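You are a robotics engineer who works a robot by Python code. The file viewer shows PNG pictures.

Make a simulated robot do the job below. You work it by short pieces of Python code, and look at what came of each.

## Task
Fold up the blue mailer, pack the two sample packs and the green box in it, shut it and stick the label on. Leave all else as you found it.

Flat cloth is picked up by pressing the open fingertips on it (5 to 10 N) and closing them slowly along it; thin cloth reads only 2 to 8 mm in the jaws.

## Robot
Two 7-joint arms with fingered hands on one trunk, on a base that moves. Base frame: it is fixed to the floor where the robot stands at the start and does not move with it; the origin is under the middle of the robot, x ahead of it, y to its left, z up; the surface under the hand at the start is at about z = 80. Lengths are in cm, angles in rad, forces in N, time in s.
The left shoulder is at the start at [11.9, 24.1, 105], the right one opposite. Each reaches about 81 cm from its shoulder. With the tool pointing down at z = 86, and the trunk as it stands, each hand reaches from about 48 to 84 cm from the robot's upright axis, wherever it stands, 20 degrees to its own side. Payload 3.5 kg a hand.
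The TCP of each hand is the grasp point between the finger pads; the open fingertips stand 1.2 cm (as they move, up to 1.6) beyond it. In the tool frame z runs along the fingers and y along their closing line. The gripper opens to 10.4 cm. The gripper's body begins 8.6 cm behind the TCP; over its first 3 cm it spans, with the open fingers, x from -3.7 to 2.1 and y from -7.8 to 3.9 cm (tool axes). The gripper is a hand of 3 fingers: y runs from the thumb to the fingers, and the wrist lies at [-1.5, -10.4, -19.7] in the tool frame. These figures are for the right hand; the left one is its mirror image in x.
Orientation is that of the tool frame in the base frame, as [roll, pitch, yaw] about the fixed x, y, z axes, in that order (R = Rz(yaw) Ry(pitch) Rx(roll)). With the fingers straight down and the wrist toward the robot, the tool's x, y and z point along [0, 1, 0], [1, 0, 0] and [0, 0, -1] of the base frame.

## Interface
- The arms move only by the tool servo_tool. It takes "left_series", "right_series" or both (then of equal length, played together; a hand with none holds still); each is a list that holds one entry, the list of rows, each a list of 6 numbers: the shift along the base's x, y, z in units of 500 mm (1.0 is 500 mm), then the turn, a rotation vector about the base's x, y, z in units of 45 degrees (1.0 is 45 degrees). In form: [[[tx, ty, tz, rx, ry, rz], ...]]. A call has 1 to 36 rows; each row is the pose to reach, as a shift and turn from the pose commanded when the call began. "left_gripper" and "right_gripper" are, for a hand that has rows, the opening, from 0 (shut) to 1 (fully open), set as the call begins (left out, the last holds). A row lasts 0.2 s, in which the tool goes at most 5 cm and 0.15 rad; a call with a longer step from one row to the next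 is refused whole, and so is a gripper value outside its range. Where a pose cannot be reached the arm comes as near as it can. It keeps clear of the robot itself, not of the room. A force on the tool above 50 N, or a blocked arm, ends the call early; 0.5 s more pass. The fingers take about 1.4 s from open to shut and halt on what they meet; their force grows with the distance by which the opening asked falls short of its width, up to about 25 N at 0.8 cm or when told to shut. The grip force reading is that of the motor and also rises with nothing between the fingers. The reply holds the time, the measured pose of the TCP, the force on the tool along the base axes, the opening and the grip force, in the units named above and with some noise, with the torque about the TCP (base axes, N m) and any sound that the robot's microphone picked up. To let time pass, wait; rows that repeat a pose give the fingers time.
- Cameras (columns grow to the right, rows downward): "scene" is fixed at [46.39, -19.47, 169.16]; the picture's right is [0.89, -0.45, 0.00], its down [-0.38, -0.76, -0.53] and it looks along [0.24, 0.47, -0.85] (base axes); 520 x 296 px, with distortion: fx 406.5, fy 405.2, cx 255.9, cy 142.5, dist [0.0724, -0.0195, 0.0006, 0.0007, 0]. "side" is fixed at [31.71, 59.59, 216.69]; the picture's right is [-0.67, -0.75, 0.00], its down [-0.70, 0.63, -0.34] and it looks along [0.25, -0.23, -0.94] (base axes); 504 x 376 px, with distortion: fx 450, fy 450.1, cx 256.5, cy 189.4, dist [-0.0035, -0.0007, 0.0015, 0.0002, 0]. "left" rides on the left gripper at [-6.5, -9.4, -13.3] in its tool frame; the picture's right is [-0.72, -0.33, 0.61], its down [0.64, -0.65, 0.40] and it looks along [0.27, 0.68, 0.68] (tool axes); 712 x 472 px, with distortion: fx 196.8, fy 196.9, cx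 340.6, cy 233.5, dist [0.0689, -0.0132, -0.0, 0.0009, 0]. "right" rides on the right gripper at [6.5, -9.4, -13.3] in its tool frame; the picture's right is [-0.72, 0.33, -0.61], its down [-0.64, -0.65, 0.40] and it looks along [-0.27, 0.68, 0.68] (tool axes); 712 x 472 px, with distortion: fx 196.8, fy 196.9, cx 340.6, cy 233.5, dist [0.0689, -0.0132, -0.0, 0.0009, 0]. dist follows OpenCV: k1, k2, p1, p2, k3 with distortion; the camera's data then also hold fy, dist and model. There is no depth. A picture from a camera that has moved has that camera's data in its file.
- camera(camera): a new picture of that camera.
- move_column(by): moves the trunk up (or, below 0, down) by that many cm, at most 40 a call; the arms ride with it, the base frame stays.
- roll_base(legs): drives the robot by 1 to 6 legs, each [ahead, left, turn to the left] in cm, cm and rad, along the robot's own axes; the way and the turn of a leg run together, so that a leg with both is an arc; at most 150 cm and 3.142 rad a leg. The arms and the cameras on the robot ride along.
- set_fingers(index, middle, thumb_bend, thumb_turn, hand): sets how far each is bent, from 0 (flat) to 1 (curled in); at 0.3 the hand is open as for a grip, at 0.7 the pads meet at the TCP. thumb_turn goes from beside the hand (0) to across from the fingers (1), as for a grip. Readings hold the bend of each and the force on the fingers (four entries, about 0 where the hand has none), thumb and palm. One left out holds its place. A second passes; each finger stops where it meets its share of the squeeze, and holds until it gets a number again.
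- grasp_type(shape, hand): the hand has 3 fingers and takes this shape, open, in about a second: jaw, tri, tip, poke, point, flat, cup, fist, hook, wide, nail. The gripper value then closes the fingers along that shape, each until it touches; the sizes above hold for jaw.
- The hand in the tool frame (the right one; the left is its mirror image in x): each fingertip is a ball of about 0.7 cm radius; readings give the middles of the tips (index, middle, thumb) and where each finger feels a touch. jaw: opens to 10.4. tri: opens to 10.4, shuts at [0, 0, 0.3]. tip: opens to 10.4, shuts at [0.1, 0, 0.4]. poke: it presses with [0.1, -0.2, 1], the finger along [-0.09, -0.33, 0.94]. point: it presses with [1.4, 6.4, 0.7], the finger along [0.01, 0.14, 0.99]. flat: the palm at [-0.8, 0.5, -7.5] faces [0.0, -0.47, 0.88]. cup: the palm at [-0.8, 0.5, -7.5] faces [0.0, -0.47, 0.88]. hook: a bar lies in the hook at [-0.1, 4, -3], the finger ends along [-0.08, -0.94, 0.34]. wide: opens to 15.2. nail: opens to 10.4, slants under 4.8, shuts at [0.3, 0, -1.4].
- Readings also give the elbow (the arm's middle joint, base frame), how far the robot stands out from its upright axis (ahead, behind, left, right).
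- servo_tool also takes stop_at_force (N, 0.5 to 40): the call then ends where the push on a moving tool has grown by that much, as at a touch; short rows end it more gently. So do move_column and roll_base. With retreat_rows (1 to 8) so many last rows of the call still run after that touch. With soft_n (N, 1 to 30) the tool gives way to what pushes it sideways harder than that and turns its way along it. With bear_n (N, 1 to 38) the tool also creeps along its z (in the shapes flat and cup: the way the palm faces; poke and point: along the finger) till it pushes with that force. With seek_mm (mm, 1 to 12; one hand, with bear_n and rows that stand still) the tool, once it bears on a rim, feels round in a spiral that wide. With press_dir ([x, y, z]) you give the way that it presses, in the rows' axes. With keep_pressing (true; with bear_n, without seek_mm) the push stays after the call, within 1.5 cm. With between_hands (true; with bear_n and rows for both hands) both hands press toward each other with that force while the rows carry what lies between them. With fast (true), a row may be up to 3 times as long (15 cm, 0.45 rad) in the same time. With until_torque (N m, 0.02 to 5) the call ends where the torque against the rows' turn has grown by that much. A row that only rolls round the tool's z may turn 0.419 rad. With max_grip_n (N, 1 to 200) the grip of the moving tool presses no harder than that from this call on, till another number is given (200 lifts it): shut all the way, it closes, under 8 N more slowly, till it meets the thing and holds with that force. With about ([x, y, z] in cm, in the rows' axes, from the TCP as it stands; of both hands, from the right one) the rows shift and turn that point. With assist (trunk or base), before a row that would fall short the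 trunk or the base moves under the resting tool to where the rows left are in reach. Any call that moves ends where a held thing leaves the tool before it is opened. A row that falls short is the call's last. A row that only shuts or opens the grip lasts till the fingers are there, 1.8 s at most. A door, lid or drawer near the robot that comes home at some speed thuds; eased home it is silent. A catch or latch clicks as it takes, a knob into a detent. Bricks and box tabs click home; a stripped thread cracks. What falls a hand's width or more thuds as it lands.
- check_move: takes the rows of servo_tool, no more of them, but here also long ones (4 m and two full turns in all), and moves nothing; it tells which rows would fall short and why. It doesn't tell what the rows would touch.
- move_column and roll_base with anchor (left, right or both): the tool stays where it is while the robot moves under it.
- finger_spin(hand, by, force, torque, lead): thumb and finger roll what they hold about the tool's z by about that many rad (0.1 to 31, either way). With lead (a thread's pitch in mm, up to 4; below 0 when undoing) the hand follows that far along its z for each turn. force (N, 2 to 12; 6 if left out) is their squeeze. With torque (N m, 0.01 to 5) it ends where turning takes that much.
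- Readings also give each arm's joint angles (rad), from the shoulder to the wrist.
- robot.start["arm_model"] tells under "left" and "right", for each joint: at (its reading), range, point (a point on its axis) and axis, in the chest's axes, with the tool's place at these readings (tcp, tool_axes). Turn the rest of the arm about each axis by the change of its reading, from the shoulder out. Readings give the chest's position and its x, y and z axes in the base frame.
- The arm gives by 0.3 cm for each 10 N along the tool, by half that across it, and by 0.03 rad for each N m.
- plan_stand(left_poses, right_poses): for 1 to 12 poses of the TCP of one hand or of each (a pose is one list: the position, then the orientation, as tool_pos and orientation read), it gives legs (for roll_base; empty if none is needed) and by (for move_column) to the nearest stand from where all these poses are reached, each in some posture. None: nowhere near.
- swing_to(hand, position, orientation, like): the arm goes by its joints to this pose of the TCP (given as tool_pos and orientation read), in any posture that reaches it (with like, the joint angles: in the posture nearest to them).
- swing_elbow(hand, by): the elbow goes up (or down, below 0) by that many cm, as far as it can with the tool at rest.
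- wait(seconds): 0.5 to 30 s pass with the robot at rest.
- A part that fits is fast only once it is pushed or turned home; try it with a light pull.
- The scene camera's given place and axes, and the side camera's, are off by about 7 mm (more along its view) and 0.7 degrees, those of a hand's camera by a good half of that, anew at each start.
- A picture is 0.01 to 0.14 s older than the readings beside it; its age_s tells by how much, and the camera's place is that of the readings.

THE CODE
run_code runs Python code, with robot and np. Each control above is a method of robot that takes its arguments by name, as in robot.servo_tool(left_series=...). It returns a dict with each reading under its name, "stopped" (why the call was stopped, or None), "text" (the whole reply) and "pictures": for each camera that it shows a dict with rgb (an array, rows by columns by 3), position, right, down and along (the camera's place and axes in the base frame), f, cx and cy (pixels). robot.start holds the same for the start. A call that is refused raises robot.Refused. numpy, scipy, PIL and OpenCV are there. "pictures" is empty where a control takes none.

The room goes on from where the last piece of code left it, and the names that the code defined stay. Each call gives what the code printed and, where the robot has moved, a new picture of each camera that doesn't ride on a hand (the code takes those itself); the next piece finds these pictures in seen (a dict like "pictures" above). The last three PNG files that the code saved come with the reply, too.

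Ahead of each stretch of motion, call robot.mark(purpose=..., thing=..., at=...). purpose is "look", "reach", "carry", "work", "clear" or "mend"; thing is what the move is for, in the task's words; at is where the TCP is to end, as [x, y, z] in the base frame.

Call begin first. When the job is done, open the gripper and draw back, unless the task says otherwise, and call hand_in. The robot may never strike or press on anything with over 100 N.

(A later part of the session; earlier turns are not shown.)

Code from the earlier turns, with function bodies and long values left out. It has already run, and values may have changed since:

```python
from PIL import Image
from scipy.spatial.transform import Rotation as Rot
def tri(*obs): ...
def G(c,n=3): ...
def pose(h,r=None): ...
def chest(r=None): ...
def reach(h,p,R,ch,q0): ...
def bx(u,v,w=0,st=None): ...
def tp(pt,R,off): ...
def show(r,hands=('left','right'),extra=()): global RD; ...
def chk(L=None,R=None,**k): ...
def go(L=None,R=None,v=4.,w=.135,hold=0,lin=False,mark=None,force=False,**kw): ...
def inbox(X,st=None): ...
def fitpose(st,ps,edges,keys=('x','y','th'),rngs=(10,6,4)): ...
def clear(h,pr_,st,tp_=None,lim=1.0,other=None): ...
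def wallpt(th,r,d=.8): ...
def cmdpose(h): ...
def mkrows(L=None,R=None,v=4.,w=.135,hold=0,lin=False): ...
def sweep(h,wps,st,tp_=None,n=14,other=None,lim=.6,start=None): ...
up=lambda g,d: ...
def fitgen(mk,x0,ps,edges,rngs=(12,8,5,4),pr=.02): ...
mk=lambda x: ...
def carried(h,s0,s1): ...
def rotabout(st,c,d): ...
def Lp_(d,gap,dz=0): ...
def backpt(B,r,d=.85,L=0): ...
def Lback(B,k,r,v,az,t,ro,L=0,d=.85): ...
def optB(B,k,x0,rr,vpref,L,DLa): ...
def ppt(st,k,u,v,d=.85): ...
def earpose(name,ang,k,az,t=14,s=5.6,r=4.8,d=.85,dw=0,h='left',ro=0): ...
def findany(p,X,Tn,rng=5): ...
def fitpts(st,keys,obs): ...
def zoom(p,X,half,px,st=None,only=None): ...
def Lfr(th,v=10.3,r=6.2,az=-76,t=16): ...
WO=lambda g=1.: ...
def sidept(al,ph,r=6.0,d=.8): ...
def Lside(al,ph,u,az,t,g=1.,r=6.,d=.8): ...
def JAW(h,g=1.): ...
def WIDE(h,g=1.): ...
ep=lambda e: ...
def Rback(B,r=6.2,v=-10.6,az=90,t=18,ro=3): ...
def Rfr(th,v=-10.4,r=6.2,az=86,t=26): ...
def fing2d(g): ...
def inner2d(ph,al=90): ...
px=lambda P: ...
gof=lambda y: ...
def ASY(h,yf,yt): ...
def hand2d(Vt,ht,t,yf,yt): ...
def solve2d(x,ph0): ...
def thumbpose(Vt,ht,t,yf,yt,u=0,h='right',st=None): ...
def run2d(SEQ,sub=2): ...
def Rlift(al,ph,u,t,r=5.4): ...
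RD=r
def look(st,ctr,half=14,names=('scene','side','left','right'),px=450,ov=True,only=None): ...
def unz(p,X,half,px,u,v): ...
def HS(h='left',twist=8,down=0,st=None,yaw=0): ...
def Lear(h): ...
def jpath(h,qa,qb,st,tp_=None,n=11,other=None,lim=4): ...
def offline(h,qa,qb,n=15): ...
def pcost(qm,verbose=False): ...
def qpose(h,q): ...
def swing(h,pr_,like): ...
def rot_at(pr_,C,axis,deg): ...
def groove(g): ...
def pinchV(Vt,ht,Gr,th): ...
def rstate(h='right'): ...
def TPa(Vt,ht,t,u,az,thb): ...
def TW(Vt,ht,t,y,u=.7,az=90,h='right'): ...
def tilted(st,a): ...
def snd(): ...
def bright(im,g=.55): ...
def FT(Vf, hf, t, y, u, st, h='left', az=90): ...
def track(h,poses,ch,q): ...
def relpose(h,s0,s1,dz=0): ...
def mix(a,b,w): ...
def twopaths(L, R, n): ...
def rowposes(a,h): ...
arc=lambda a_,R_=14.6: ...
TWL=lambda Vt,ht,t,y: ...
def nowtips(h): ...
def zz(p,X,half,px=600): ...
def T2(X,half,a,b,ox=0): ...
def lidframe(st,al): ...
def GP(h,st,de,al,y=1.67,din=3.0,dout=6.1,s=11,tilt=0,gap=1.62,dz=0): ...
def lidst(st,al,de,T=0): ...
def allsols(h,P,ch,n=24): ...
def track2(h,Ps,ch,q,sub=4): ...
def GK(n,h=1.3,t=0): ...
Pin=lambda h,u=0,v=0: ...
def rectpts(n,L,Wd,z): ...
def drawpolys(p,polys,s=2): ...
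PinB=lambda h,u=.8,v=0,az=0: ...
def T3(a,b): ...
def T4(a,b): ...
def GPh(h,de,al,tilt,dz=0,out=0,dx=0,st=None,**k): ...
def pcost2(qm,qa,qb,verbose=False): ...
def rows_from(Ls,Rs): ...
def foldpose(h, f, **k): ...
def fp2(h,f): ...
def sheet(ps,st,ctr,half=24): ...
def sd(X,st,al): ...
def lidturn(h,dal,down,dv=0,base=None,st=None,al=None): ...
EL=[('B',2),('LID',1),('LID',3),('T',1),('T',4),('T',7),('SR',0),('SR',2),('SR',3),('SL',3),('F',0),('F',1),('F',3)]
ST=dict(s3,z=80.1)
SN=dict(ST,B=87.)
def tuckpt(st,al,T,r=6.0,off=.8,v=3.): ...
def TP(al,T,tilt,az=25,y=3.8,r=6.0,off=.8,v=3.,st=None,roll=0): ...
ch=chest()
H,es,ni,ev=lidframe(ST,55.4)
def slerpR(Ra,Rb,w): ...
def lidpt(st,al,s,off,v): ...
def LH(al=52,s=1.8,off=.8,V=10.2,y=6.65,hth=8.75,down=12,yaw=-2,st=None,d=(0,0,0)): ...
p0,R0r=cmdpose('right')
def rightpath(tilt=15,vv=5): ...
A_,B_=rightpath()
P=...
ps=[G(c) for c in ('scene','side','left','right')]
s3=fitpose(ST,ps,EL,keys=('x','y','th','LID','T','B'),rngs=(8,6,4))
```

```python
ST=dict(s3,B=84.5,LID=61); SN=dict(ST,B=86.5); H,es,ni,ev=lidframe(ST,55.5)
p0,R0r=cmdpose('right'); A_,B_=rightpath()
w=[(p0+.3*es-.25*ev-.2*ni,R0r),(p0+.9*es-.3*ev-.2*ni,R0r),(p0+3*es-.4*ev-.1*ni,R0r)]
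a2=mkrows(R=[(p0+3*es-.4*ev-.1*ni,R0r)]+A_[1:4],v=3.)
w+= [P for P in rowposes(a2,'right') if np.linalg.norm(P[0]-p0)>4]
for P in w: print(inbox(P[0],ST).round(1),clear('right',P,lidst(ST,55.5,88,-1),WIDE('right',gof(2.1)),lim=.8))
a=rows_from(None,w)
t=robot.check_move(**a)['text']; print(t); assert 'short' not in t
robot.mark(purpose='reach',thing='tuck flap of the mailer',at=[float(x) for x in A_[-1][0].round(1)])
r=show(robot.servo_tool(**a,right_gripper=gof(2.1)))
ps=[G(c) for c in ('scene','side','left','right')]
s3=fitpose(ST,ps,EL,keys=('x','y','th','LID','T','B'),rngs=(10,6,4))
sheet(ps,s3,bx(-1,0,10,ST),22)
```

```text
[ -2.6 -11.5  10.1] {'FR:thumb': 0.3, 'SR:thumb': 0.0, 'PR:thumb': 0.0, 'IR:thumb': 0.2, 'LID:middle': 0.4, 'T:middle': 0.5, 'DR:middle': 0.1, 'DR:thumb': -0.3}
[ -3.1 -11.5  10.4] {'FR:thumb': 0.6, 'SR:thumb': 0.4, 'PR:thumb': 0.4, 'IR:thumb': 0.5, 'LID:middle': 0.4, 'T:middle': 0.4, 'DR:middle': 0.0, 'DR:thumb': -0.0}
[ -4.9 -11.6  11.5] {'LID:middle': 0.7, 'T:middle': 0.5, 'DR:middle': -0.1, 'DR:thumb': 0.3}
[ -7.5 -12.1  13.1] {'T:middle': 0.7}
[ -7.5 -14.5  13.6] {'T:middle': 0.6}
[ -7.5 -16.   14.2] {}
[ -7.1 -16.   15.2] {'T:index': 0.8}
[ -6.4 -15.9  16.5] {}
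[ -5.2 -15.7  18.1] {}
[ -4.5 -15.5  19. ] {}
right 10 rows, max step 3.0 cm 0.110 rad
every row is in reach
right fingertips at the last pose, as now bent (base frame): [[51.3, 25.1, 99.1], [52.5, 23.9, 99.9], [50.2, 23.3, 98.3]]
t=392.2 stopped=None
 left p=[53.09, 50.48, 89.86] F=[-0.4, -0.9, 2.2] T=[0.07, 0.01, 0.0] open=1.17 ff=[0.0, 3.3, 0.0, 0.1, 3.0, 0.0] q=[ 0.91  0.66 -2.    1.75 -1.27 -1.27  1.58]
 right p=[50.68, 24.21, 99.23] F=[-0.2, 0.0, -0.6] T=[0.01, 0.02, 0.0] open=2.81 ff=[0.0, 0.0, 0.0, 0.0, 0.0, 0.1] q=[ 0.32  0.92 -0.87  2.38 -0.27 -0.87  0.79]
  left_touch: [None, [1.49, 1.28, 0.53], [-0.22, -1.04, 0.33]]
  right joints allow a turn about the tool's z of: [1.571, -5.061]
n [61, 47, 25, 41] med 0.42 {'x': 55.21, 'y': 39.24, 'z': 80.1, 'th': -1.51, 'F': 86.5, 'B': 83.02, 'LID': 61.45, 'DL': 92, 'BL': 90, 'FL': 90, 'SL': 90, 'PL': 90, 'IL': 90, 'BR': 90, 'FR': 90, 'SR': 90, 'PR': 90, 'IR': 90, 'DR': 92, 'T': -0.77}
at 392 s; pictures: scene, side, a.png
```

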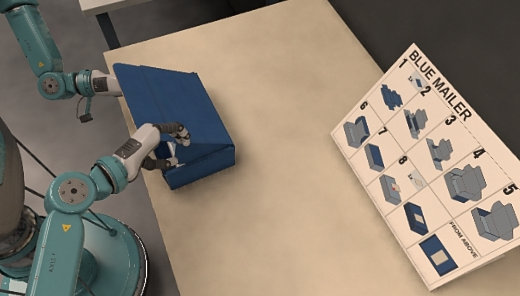

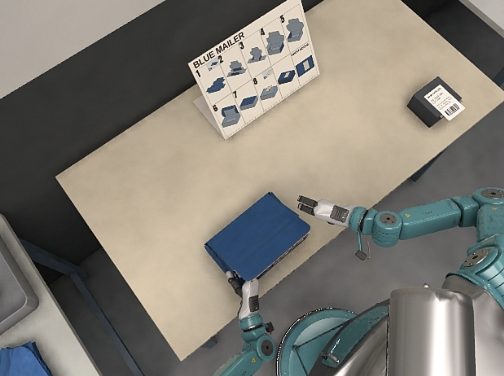

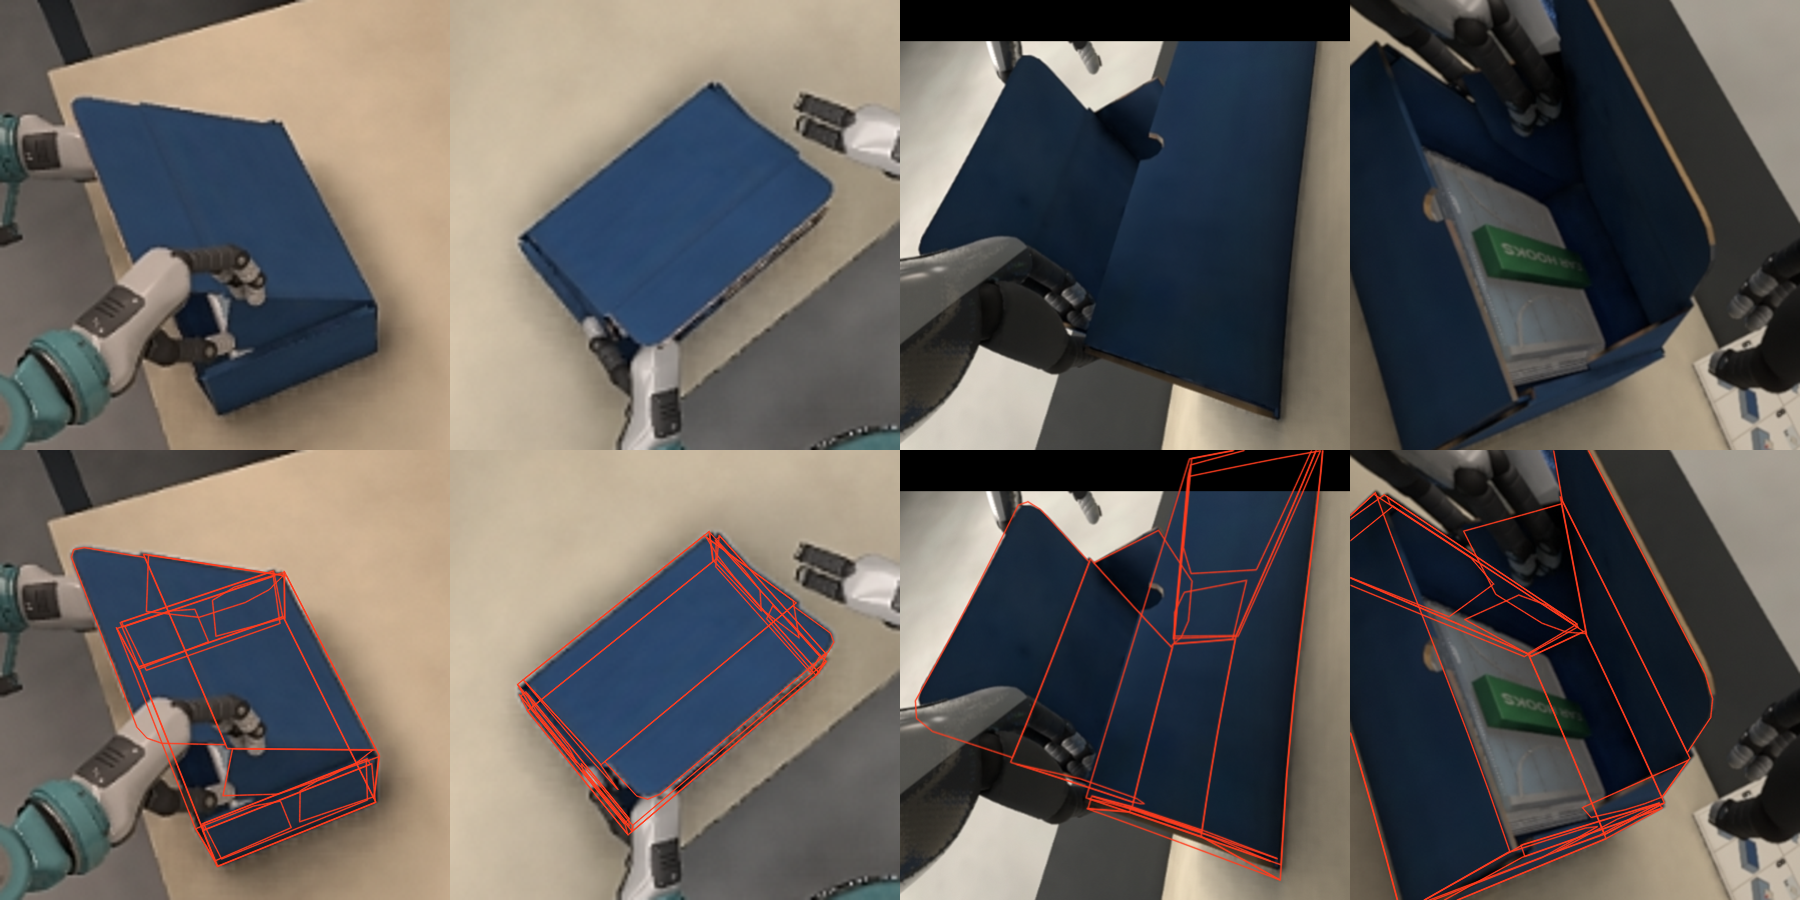

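```python
ST=dict(s3); alC=ST['LID']+ST['B']-90; SN=dict(ST,B=84.)
Tg=TP(51.5,-1,15,y=3.8,r=5.9,v=5)
p0,R0r=cmdpose('right')
Rw=[(bx(-3,-9,24,ST),slerpR(R0r,Tg[1],.75)),(Tg[0]+[.6,-3.5,2.],Tg[1]),Tg]
a=mkrows(R=Rw,v=3.2,w=.12); PR=rowposes(a,'right'); n=len(PR)
Cl={'left':cmdpose('left')}
PL=[lidturn('left',-(alC-51.5)*np.clip((i-(n-5))/4,0,1),0,base=Cl,al=alC) for i in range(n)]
for P in PR: print(inbox(P[0],ST).round(1),clear('right',P,lidst(ST,52,88,-1),WIDE('right',gof(3.8)),lim=1.5,other=pose('left')))
a=rows_from(PL,PR)
t=robot.check_move(**a)['text']; print(t); assert 'short' not in t
```

```text
[ -3.8 -14.8  19.6] {}
[ -3.5 -13.5  21.1] {}
[ -3.2 -11.9  22.6] {}
[-3.  -9.6 23.8] {'T:thumb': 1.2}
[-3.1 -7.1 24.3] {}
[-3.1 -4.5 24.7] {}
[-3.2 -1.9 24.9] {}
[-3.4  0.7 25.1] {}
[-3.5  3.3 25.1] {}
[-3.9  5.6 23.9] {'T:thumb': 0.9}
[-4.2  6.6 23.1] {'T:thumb': 0.1}
left 11 rows, max step 0.2 cm 0.013 rad
right 11 rows, max step 2.6 cm 0.098 rad
every row is in reach
left fingertips at the last pose, as now bent (base frame): [[53.8, 49.3, 90.7], [54.6, 50.2, 92.0], [53.2, 51.7, 89.5]]
right fingertips at the last pose, as now bent (base frame): [[52.8, 47.3, 103.4], [53.6, 45.8, 103.5], [49.3, 45.1, 102.5]]
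at 392 s; pictures: scene, side
```

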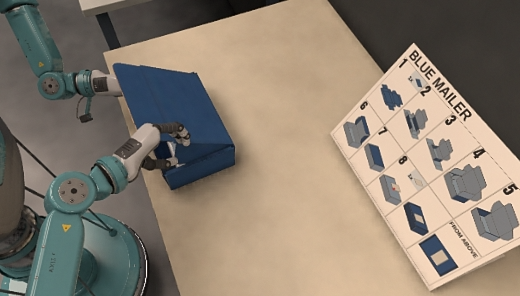

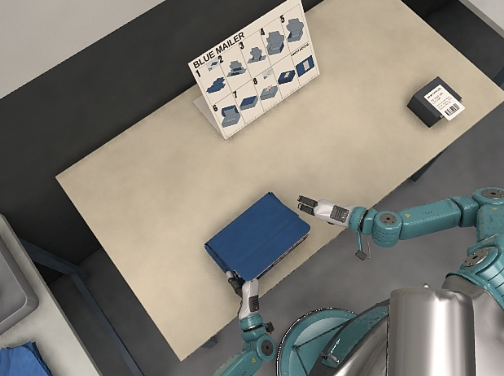

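```python
r=show(robot.servo_tool(**a,right_gripper=gof(3.8)))
ps=[G(c) for c in ('scene','side','left','right')]
s3=fitpose(lidst(ST,51.5,90,-1),ps,EL,keys=('x','y','th','LID','T','B'),rngs=(10,6,4))
print('alpha',s3['LID']+s3['B']-90)
sheet(ps,s3,bx(-1,0,10,ST),22)
```

```text
t=394.8 stopped=None
 left p=[53.16, 50.56, 90.46] F=[-0.6, -0.3, -0.2] T=[0.04, -0.03, -0.02] open=1.17 ff=[0.1, 3.1, 0.0, 0.1, 3.1, 0.0] q=[ 0.94  0.69 -1.98  1.82 -1.2  -1.22  1.54]
 right p=[51.25, 45.96, 103.3] F=[-0.2, 0.4, 0.7] T=[-0.02, -0.01, 0.03] open=5.98 ff=[0.0, 0.0, 0.1, 0.1, 0.9, 0.0] q=[ 0.86  0.13 -1.09  2.03  0.14 -1.58  0.85]
  left_touch: [None, [1.47, 1.19, 0.42], [-0.2, -1.15, 0.32]]
  right_touch: [None, None, [0.36, -4.28, 1.28]]
  left joints allow a turn about the tool's z of: [2.793, -2.793]
  right joints allow a turn about the tool's z of: [0.698, -4.014]
n [62, 36, 11, 34] med 0.49 {'x': 55.44, 'y': 39.22, 'z': 80.1, 'th': -0.71, 'F': 86.5, 'B': 85.43, 'LID': 54.6, 'DL': 90, 'BL': 90, 'FL': 90, 'SL': 90, 'PL': 90, 'IL': 90, 'BR': 90, 'FR': 90, 'SR': 90, 'PR': 90, 'IR': 90, 'DR': 90, 'T': 3.47}
alpha 50.03
at 395 s; pictures: scene, side, a.png
```

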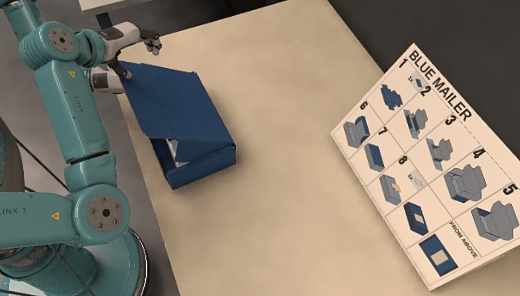

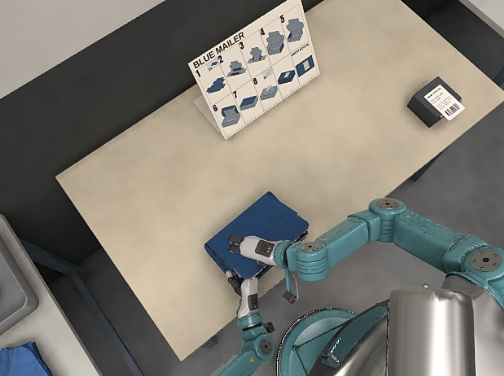

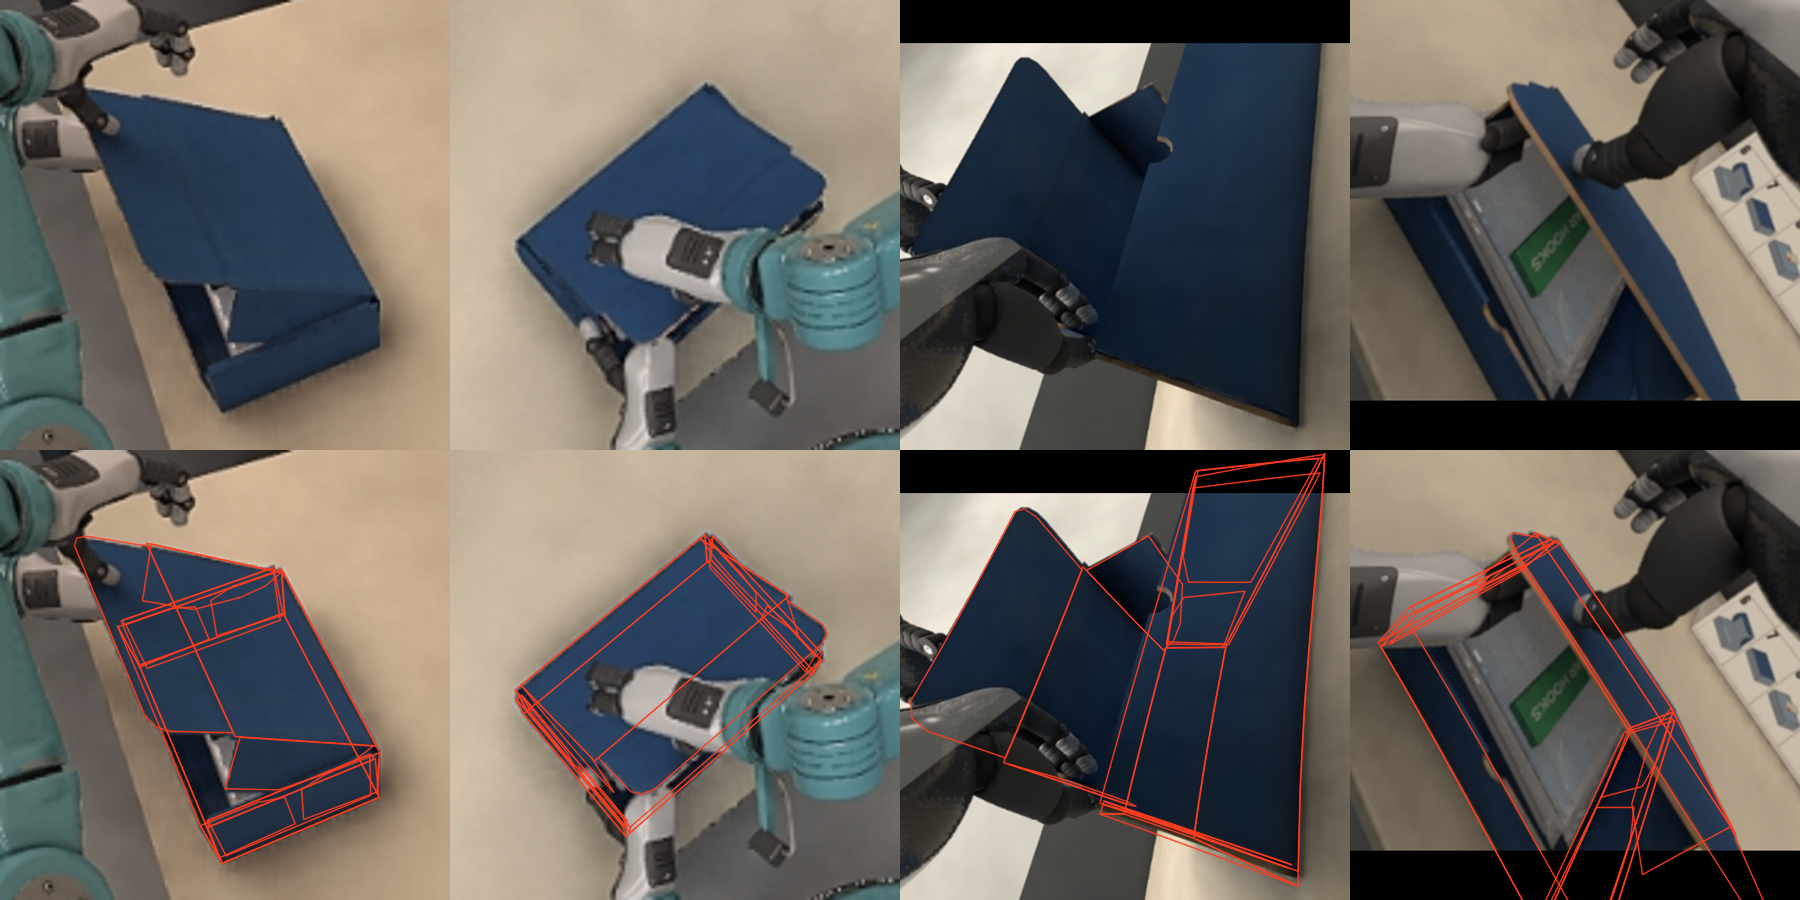

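```python
ST=dict(s3); SN=dict(ST); alD=50.5; H,es,ni,ev=lidframe(ST,alD); stD=lidst(ST,alD,88,2)
p0,R0l=cmdpose('left'); ch=chest(); ql=np.array(RD['left_joint angles'])
P=LH(al=51,y=6.95,V=10.6); PreH=LH(al=51,y=6.95,V=10.6,d=(-1,6,2))
Lw=[(p0+3*es+.4*ev-.1*ni,R0l),(p0+6*es+.9*ev+.3*ni,R0l),(p0+6.5*es+4*ev+.6*ni,slerpR(R0l,P[1],.07)),(p0+5.5*es+8*ev+.3*ni,slerpR(R0l,P[1],.2))]
a2=mkrows(L=Lw,v=3.)
wl=[(p0+.3*es+.25*ev-.1*ni,R0l),(p0+.9*es+.3*ev-.1*ni,R0l)]+rowposes(a2,'left')
oth=pose('right')+(WIDE('right',gof(3.8)),)
for Q in wl: print(inbox(Q[0],ST).round(1),clear('left',Q,stD,WIDE('left',gof(2.1)),lim=.8,other=oth))
a=rows_from(wl,None); print(robot.check_move(**a)['text'])
q=ql
for Q in wl: q,e,m_,_=reach('left',*Q,ch,q)
qa=q; qB,e,m_,_=reach('left',*PreH,ch,np.array([.76,.74,-1.46,1.29,.56,.59,1.71])); print(qa.round(2),qB.round(2),e,m_)
jpath('left',qa,qB,stD,WIDE('left',gof(2.1)),other=oth)
```

```text
[-2.6 11.5 10.6] {'SL:thumb': 0.6, 'PL:thumb': 0.6, 'DL:middle': 0.1, 'DL:thumb': -0.1}
[-3.  11.6 11. ] {'DL:middle': 0.0, 'DL:thumb': -0.0}
[-3.2 11.4 11.1] {'DL:middle': 0.2, 'DL:thumb': -0.1}
[-4.9 11.7 12.5] {'DL:middle': -0.1, 'DL:thumb': 0.5}
[-6.7 12.  13.7] {'DL:middle': 0.8}
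[-7.6 13.7 14. ] {}
[-7.8 15.6 14. ] {}
[-7.7 17.3 13.9] {}
[-7.2 18.7 13.7] {}
[-6.8 19.3 13.6] {}
left 10 rows, max step 2.2 cm 0.099 rad
every row is in reach
left fingertips at the last pose, as now bent (base frame): [[49.5, 57.4, 94.1], [50.5, 58.6, 94.9], [48.6, 59.5, 92.5]]
[ 0.21  1.1  -1.06  2.1  -1.42 -0.63  1.91] [ 0.8   0.87 -1.48  1.31  0.5   0.67  1.83] 9.022381254558178e-05 1.086892982967207
0.0 tcp [49. 59. 94.] box [-7. 19. 14.] z [ 0.8 -0.2 -0.6] wrist [30. 69. 99.] elb [ 16.  90. 112.] {}
0.1 tcp [49. 59. 89.] box [-7. 19.  9.] z [ 0.6 -0.2 -0.8] wrist [31. 70. 98.] elb [ 17.  89. 111.] {}
0.2 tcp [48. 58. 85.] box [-8. 19.  5.] z [ 0.4 -0.3 -0.9] wrist [33. 70. 96.] elb [ 18.  89. 111.] {'table:thumb': 3.0, 'SL:index': 3.7, 'PL:index': 3.7}
0.3 tcp [47. 58. 82.] box [-9. 19.  2.] z [ 0.3 -0.4 -0.9] wrist [34. 71. 95.] elb [ 19.  88. 111.] {'table:thumb': 0.6, 'table:middle': 2.2, 'table:index': 2.4}
0.4 tcp [46. 57. 81.] box [-9. 18.  1.] z [ 0.1 -0.4 -0.9] wrist [36. 71. 95.] elb [ 20.  88. 110.] {'table:thumb': -0.7, 'table:middle': 0.3, 'table:index': 0.8}
0.5 tcp [46. 56. 81.] box [-9. 17.  1.] z [ 0.  -0.5 -0.8] wrist [37. 72. 94.] elb [ 21.  88. 110.] {'table:thumb': -0.9, 'table:middle': -0.4, 'table:index': 0.4}
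0.6 tcp [47. 55. 81.] box [-9. 16.  1.] z [-0.1 -0.6 -0.8] wrist [39. 73. 93.] elb [ 22.  87. 110.] {'table:thumb': -0.1, 'table:middle': 0.0, 'SL:index': 1.1}
0.7 tcp [48. 55. 83.] box [-8. 15.  3.] z [-0.1 -0.8 -0.6] wrist [41. 73. 93.] elb [ 23.  87. 110.] {'SL:index': 0.5, 'FL:index': 1.0, 'IL:index': 1.1}
0.8 tcp [50. 54. 85.] box [-6. 15.  5.] z [-0.1 -0.9 -0.5] wrist [42. 74. 93.] elb [ 24.  86. 111.] {'SL:index': 0.4, 'FL:index': 0.9, 'IL:index': 1.0}
0.9 tcp [52. 55. 88.] box [-3. 15.  8.] z [-0.1 -0.9 -0.4] wrist [44. 75. 93.] elb [ 25.  86. 111.] {'SL:index': 1.2, 'PL:index': 1.2, 'SL:middle': 1.5}
1.0 tcp [56. 56. 92.] box [-0. 16. 12.] z [-0.  -1.  -0.2] wrist [46. 76. 93.] elb [ 27.  85. 111.] {'DL:index': 3.4, 'LID:index': 3.5, 'DL:thumb': 3.6}
max off line 13.393558617831776
at 395 s; pictures: scene, side
```

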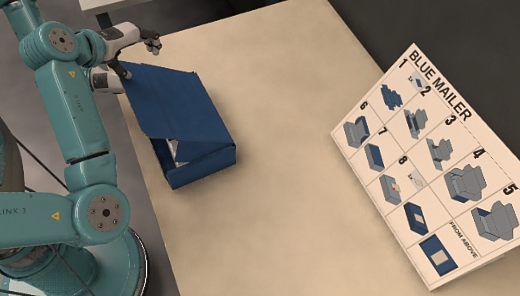

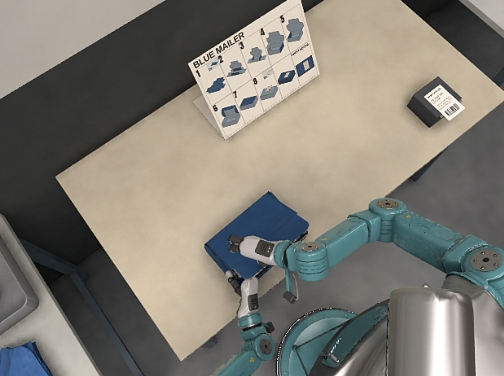

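```python
def lefttest(yaw,down,mid=None):
    P=LH(al=51,y=6.95,V=10.6,yaw=yaw,down=down); Pre=LH(al=51,y=6.95,V=10.6,d=(-.5,5,1.5),yaw=yaw,down=down)
    Rm=slerpR(R0l,P[1],.55)
    if mid is not None: Rm=Rot.from_rotvec(np.array([1.,0,0])*np.radians(mid)).as_matrix()@Rm
    W_=[(p0+3*es+.4*ev-.1*ni,R0l),(p0+6*es+.9*ev+.3*ni,R0l),(p0+6.5*es+4*ev+.6*ni,slerpR(R0l,Rm,.15)),(bx(-4.5,19,13.5,ST),Rm),Pre,P]
    M=lidpt(SN,51,1.8,.8,10.6)
    print(yaw,down,mid,end=' : '); a=mkrows(L=W_+[rot_at(P,M,[0,0,1],-12)]); t=robot.check_move(**a)['text']; print(len(a['left_series'][0]),t.split('\n')[0][:170]); return W_
for yaw,down,mid in((-2,12,None),(-2,18,None),(4,12,None),(4,18,None),(-2,12,20),(-2,18,20),(-2,18,35),(4,18,20)):
    lefttest(yaw,down,mid)
```

```text
-2 12 None : 22 every row is in reach
-2 18 None : 22 every row is in reach
4 12 None : 22 every row is in reach
4 18 None : 22 every row is in reach
-2 12 20 : 23 every row is in reach
-2 18 20 : 22 every row is in reach
-2 18 35 : 23 every row is in reach
4 18 20 : 22 every row is in reach
at 395 s; pictures: scene, side
```

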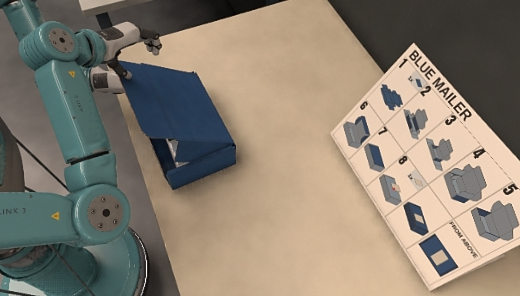

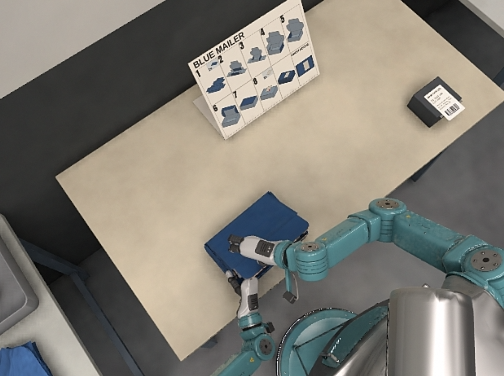

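```python
W_=lefttest(-2,14,12)
a2=mkrows(L=W_[:3],v=3.)
wl=[(p0+.3*es+.25*ev-.1*ni,R0l),(p0+.9*es+.3*ev-.1*ni,R0l)]+rowposes(a2,'left')[1:]
for Q in wl: print(inbox(Q[0],ST).round(1),clear('left',Q,stD,WIDE('left',gof(2.1)),lim=.8,other=oth))
W2=[(bx(-5,20,13.5,ST),W_[3][1]),W_[4]]
sweep('left',W2,stD,WIDE('left',gof(6.95)),start=wl[-1],lim=1.5,other=oth,n=20)
sweep('left',W2,stD,WIDE('left',gof(4)),start=wl[-1],lim=1.5,other=oth,n=20)
a=rows_from(wl,None)
t=robot.check_move(**a)['text']; assert 'short' not in t
robot.mark(purpose='reach',thing='left side of the mailer, to steady it',at=[float(x) for x in W_[-1][0].round(1)])
r=show(robot.servo_tool(**a,left_gripper=gof(2.1)))
```

```text
-2 14 12 : 22 every row is in reach
[-2.6 11.5 10.6] {'SL:thumb': 0.6, 'PL:thumb': 0.6, 'DL:middle': 0.1, 'DL:thumb': -0.1}
[-3.  11.6 11. ] {'DL:middle': 0.0, 'DL:thumb': -0.0}
[-4.5 11.7 12.2] {'DL:middle': -0.0, 'DL:thumb': 0.4}
[-6.1 11.9 13.3] {'DL:middle': 0.2}
[-7.5 12.7 14. ] {}
[-7.8 14.5 14. ] {}
[-7.8 15.3 14. ] {}
sweep left {'LID:index': (0.8, np.float64(0.05)), 'LID:middle': (1.4, np.float64(0.05)), 'T:index': (-0.3, np.float64(0.05)), 'T:middle': (1.2, np.float64(0.05)), 'DL:index': (1.2, np.float64(0.11))}
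sweep left {}
left 7 rows, max step 2.0 cm 0.086 rad
t=396.6 stopped=None
 left p=[47.91, 54.67, 94.16] F=[0.2, 0.0, -0.1] T=[-0.03, -0.03, 0.0] open=2.86 ff=[0.0, 0.0, 0.0, 0.0, 0.0, 0.1] q=[ 0.96  0.94 -2.03  2.14 -1.21 -1.2   1.57]
 right p=[51.25, 45.96, 103.32] F=[0.4, 0.3, 1.5] T=[0.01, 0.04, 0.0] open=6.13 ff=[0.0, 0.0, 0.0, 0.0, 1.1, 0.0] q=[ 0.86  0.14 -1.09  2.03  0.14 -1.58  0.85]
  right_touch: [None, None, [0.47, -4.37, 1.26]]
  left joints allow a turn about the tool's z of: [2.618, -2.967]
at 397 s; pictures: scene, side
```

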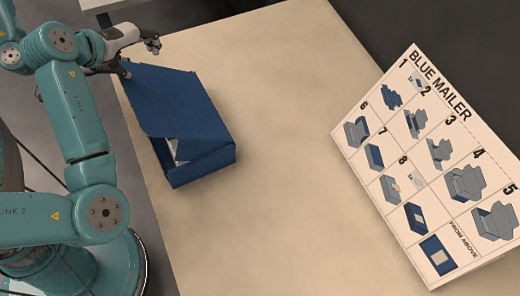

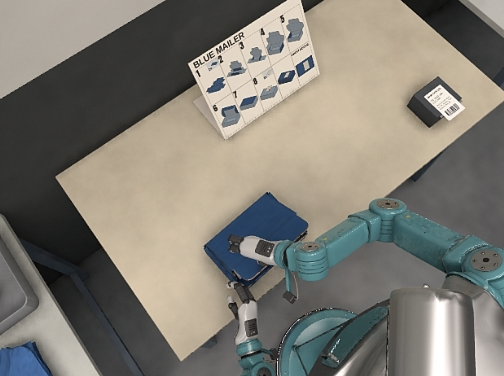

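```python
pl,Rl=cmdpose('left')
W2=[(pl+3.5*ev,slerpR(Rl,W_[3][1],.1)),(bx(-5,21,13.5,ST),W_[3][1]),W_[4]]
a=mkrows(L=W2,v=3.5)
for i,Q in enumerate(rowposes(a,'left')): print(inbox(Q[0],ST).round(1),clear('left',Q,stD,WIDE('left',gof(min(6.95,2.1+1.2*(i+1)))),lim=1.8,other=oth))
r=go(L=W2,v=3.5,left_gripper=gof(6.95))
ps=[G(c) for c in ('scene','side','left','right')]
EM=EL+[('DL',3),('DL',4),('DR',3),('DR',4),('SL',0),('SL',1),('SL',2)]
s3=fitpose(lidst(ST,50.5,88,2),ps,EM,keys=('x','y','th','LID','T','B'),rngs=(10,6,4))
print('alpha',s3['LID']+s3['B']-90)
sheet(ps,s3,bx(-1,3,10,ST),22)
```

```text
[-7.8 16.8 13.9] {}
[-7.7 19.1 13.9] {}
[-7.4 19.8 13.9] {}
[-7.  20.3 13.8] {}
[-6.5 20.6 13.8] {}
[-5.9 20.9 13.7] {}
[-5.4 21.  13.6] {}
[-4.8 21.  13.5] {}
[-4.3 20.9 13.3] {}
[-3.7 20.6 13.1] {}
[-3.1 20.2 12.9] {}
[-2.5 19.6 12.6] {}
[-1.9 18.9 12.3] {}
[-1.3 18.  12. ] {}
[-0.6 17.1 11.6] {}
[ 0.1 16.  11.2] {}
[ 0.4 15.4 11. ] {}
t=401.9 stopped=None
 left p=[56.07, 54.57, 91.28] F=[-0.3, 0.2, 0.5] T=[-0.01, -0.04, -0.02] open=11.95 ff=[0.0, 0.0, 0.0, 0.0, 0.1, 0.0] q=[ 0.44  0.73 -0.81  1.32 -0.35  0.59  2.36]
  right_touch: [None, None, [0.23, -4.24, 1.19]]
  left joints allow a turn about the tool's z of: [0.698, -1.047]
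n [71, 49, 41, 54] med 0.61 {'x': 55.21, 'y': 39.5, 'z': 80.1, 'th': 0.22, 'F': 86.5, 'B': 84.79, 'LID': 54.76, 'DL': 88, 'BL': 90, 'FL': 90, 'SL': 90, 'PL': 90, 'IL': 90, 'BR': 90, 'FR': 90, 'SR': 90, 'PR': 90, 'IR': 90, 'DR': 88, 'T': 3.81}
alpha 49.55000000000001
at 402 s; pictures: scene, side, a.png
```

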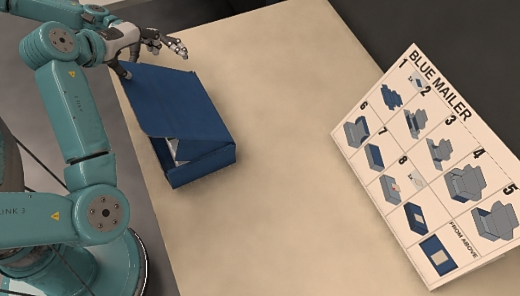

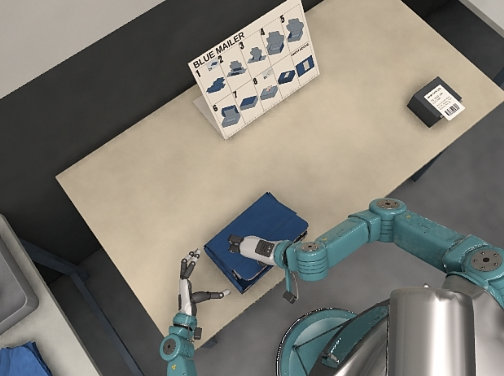

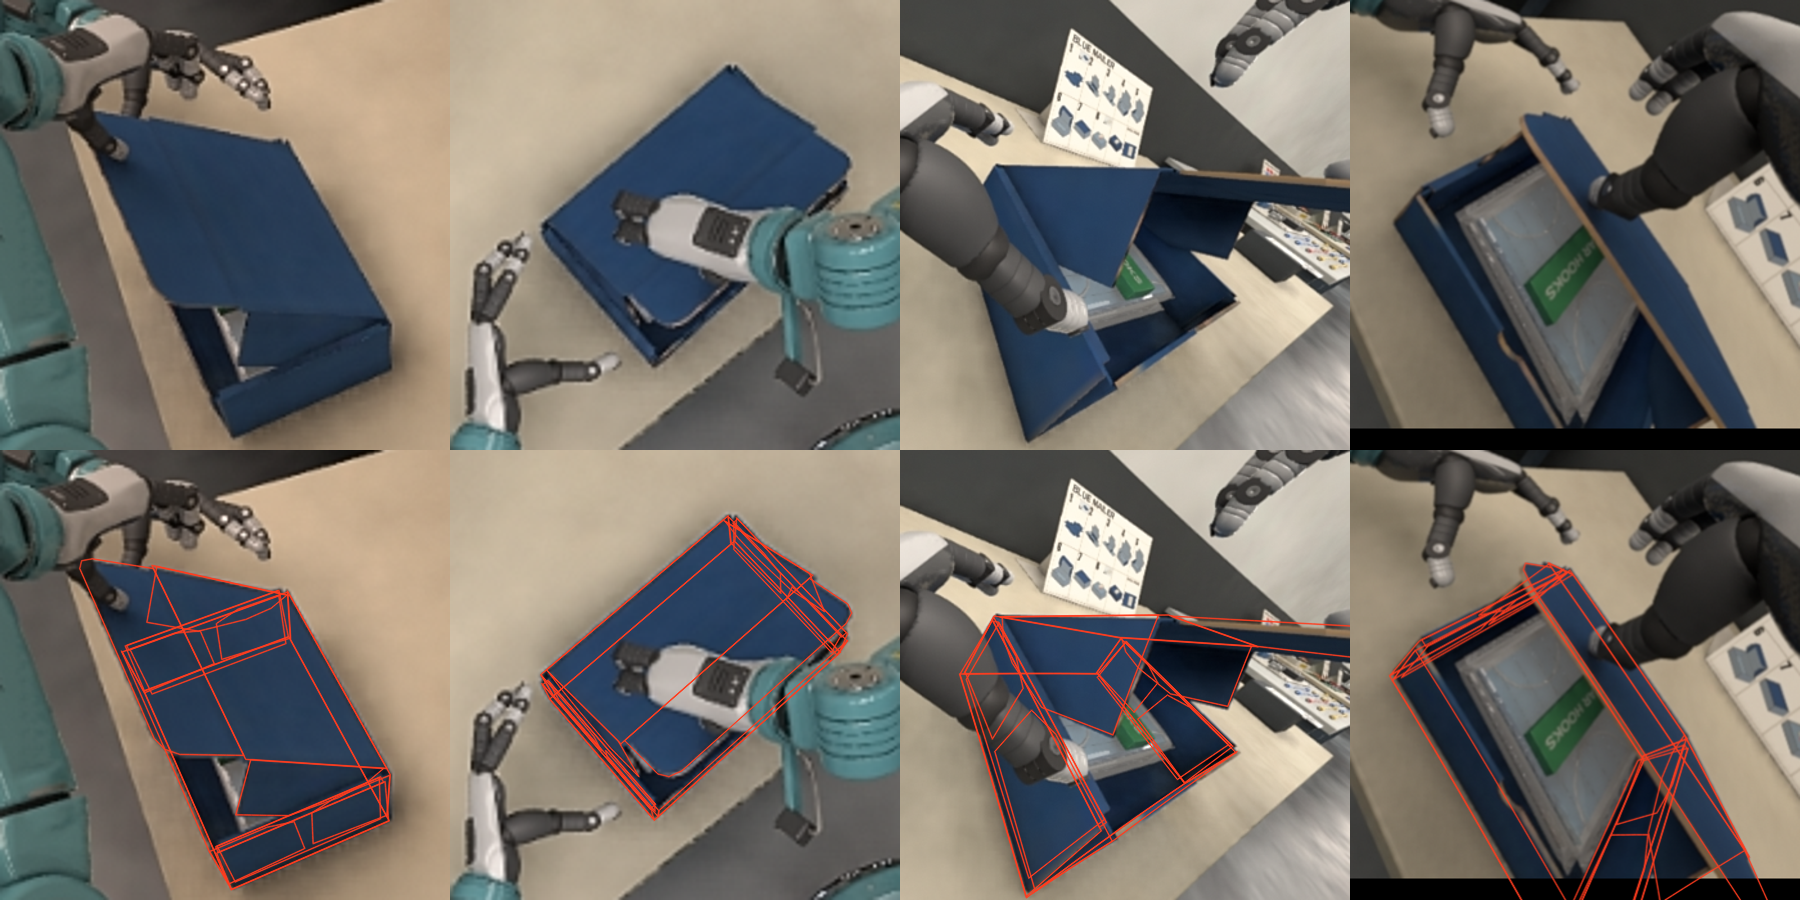

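```python
ST=dict(s3); SN=dict(ST)
gm=lambda i:np.clip(255*(i/255.)**.6,0,255).astype(np.uint8)
only=['SL','PL','IL','F','DL']
Image.fromarray(np.vstack([np.hstack([gm(zoom(ps[2],bx(-5,12,7,ST),9,800,s,only)) for s in(None,ST)]),np.hstack([gm(zoom(ps[3],bx(-3,12,7,ST),11,800,s,only)) for s in(None,ST)])])).save('a.png')
print(nowtips('left').round(2))
```

```text
[[-0.47  6.65 -0.17]
 [ 1.24  6.82 -0.28]
 [ 0.14 -6.96 -0.47]]
at 402 s; pictures: scene, side, a.png
```

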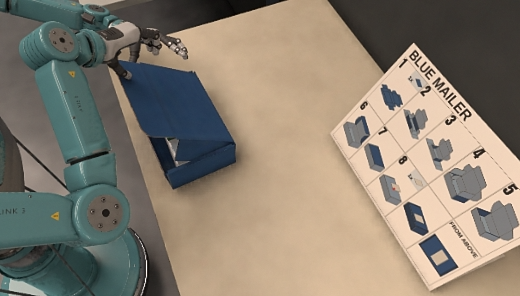

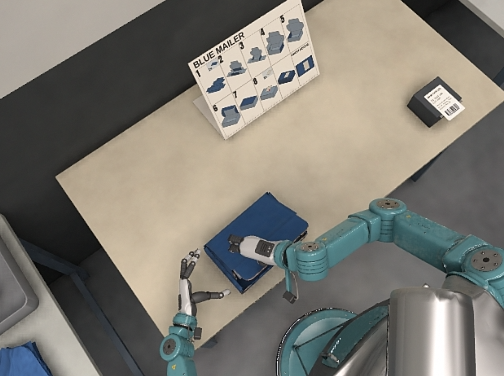

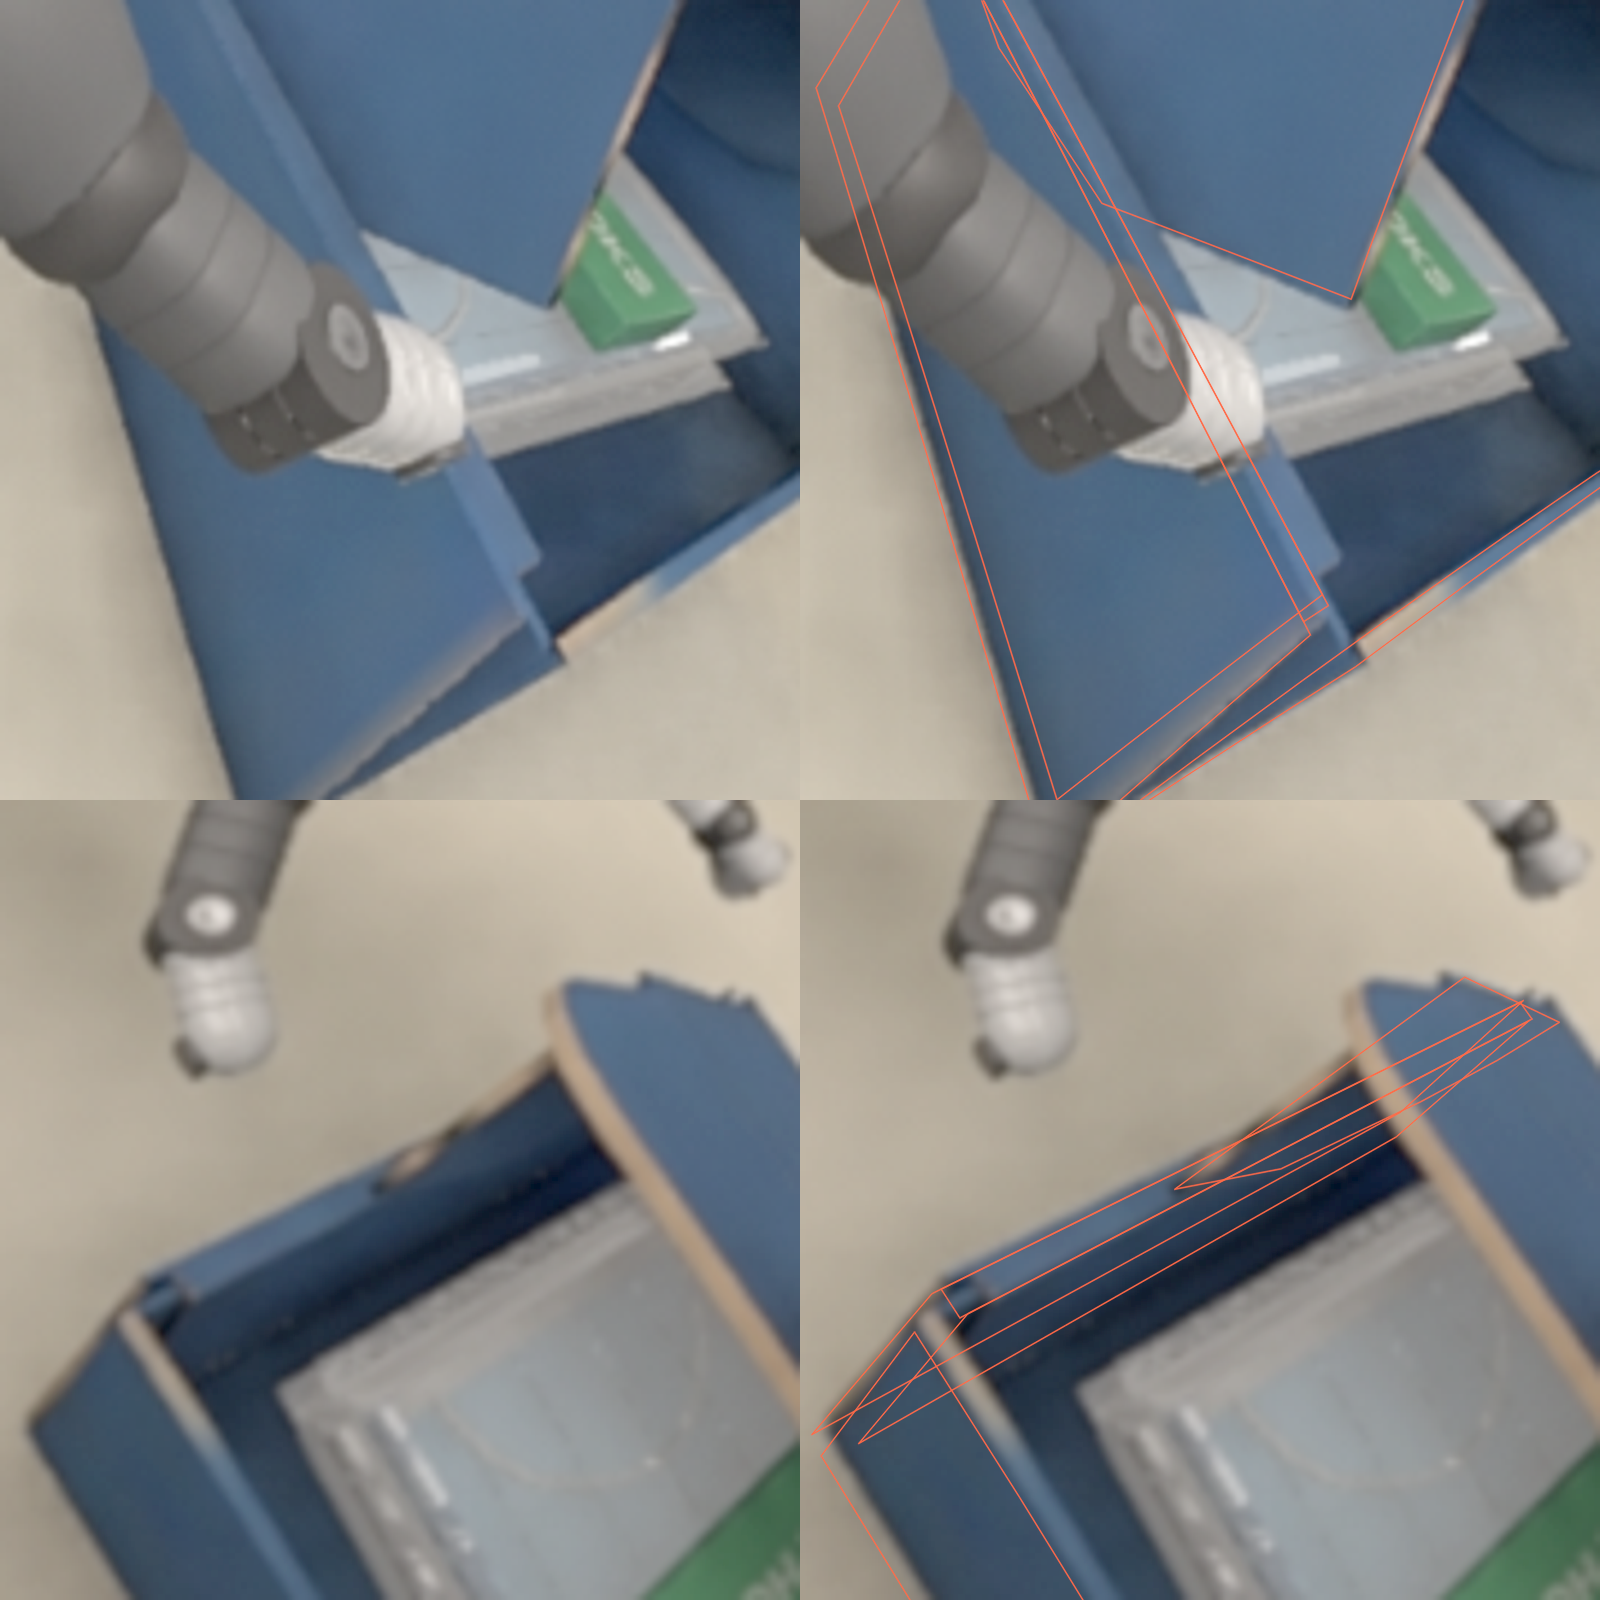

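```python
def tri2(pa,pb):
    return tri([(ps[2],unz(ps[2],bx(-5,12,7,ST),9,800,pa)),(ps[3],unz(ps[3],bx(-3,12,7,ST),11,800,pb))])
try:
    for nm,pa,pb in(('spine inner front',(541,557),(193,498)),('spine outer front',(519,578),(168,472)),('flap corner',(552,308),(380,388)),('front wall corner',(565,660),(122,505))):
        X=tri2(pa,pb); print(nm,X if isinstance(X,tuple) else '',inbox(X[0] if isinstance(X,tuple) else X,ST).round(2))
except Exception as e: print('err',e)
```

```text
err unz() missing 1 required positional argument: 'v'
at 402 s; pictures: none, as the robot has not moved
```

```python
def tri2(pa,pb): return tri((ps[2],unz(ps[2],bx(-5,12,7,ST),9,800,*pa)),(ps[3],unz(ps[3],bx(-3,12,7,ST),11,800,*pb)))
for nm,pa,pb in(('spine inner front',(541,557),(193,498)),('spine outer front',(519,578),(168,472)),('flap corner',(552,308),(380,388)),('front wall corner',(565,660),(122,505))):
    X,e=tri2(pa,pb); print(nm,inbox(X,ST).round(2),e)
TLn=nowtips('left')
def LH(al=51.3,s=1.8,off=.8,V=10.5,hth=9.05,down=14,yaw=-2,st=None,d=(0,0,0),T_=None):
    st=st or SN; M=lidpt(st,al,s,off,V); T_=TLn if T_ is None else T_
    f=lambda tw:inbox((lambda P:P[0]+P[1]@T_[2])(tp(M,HS('left',tw,down,st,yaw),T_[1])),st)[2]-hth
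    tws=np.linspace(-10,25,36); tw=np.interp(0,[f(t) for t in tws][::-1],tws[::-1])
    P=tp(M,HS('left',tw,down,st,yaw),T_[1]); return P[0]+bx(*d,st)-bx(0,0,0,st),P[1]
for yaw in(-2,1):
    P=LH(yaw=yaw,off=.6)
    print([inbox(P[0]+P[1]@t,ST).round(2).tolist() for t in TLn],clear('left',P,lidst(ST,49.5,88,3),TLn,lim=1.2,other=oth))
```

```text
spine inner front [-7.7  12.17  8.21] [np.float64(0.01), np.float64(0.01)]
spine outer front [-7.78 12.83  8.19] [np.float64(0.0), np.float64(0.0)]
flap corner [-5.45 11.91 10.79] [np.float64(0.11), np.float64(0.11)]
front wall corner [-8.64 12.68  8.13] [np.float64(0.06), np.float64(0.06)]
[[7.53, 9.99, 10.82], [7.88, 10.5, 9.21], [-5.94, 10.9, 9.05]] {'FL:thumb': 1.1, 'B:middle': 1.1, 'SL:thumb': 1.2, 'PL:thumb': 1.0, 'IL:thumb': 1.0, 'LID:index': 0.8, 'LID:middle': -0.2, 'DL:index': 1.0, 'DL:middle': 0.1, 'DL:thumb': -0.1}
[[7.56, 9.97, 10.82], [7.88, 10.5, 9.21], [-5.95, 10.18, 9.05]] {'B:middle': 1.1, 'PL:middle': 1.2, 'PL:thumb': 1.2, 'IL:thumb': 1.2, 'LID:index': 0.8, 'LID:middle': -0.2, 'DL:index': 0.9, 'DL:middle': 0.1, 'DL:thumb': -0.4}
at 402 s; pictures: scene, side
```

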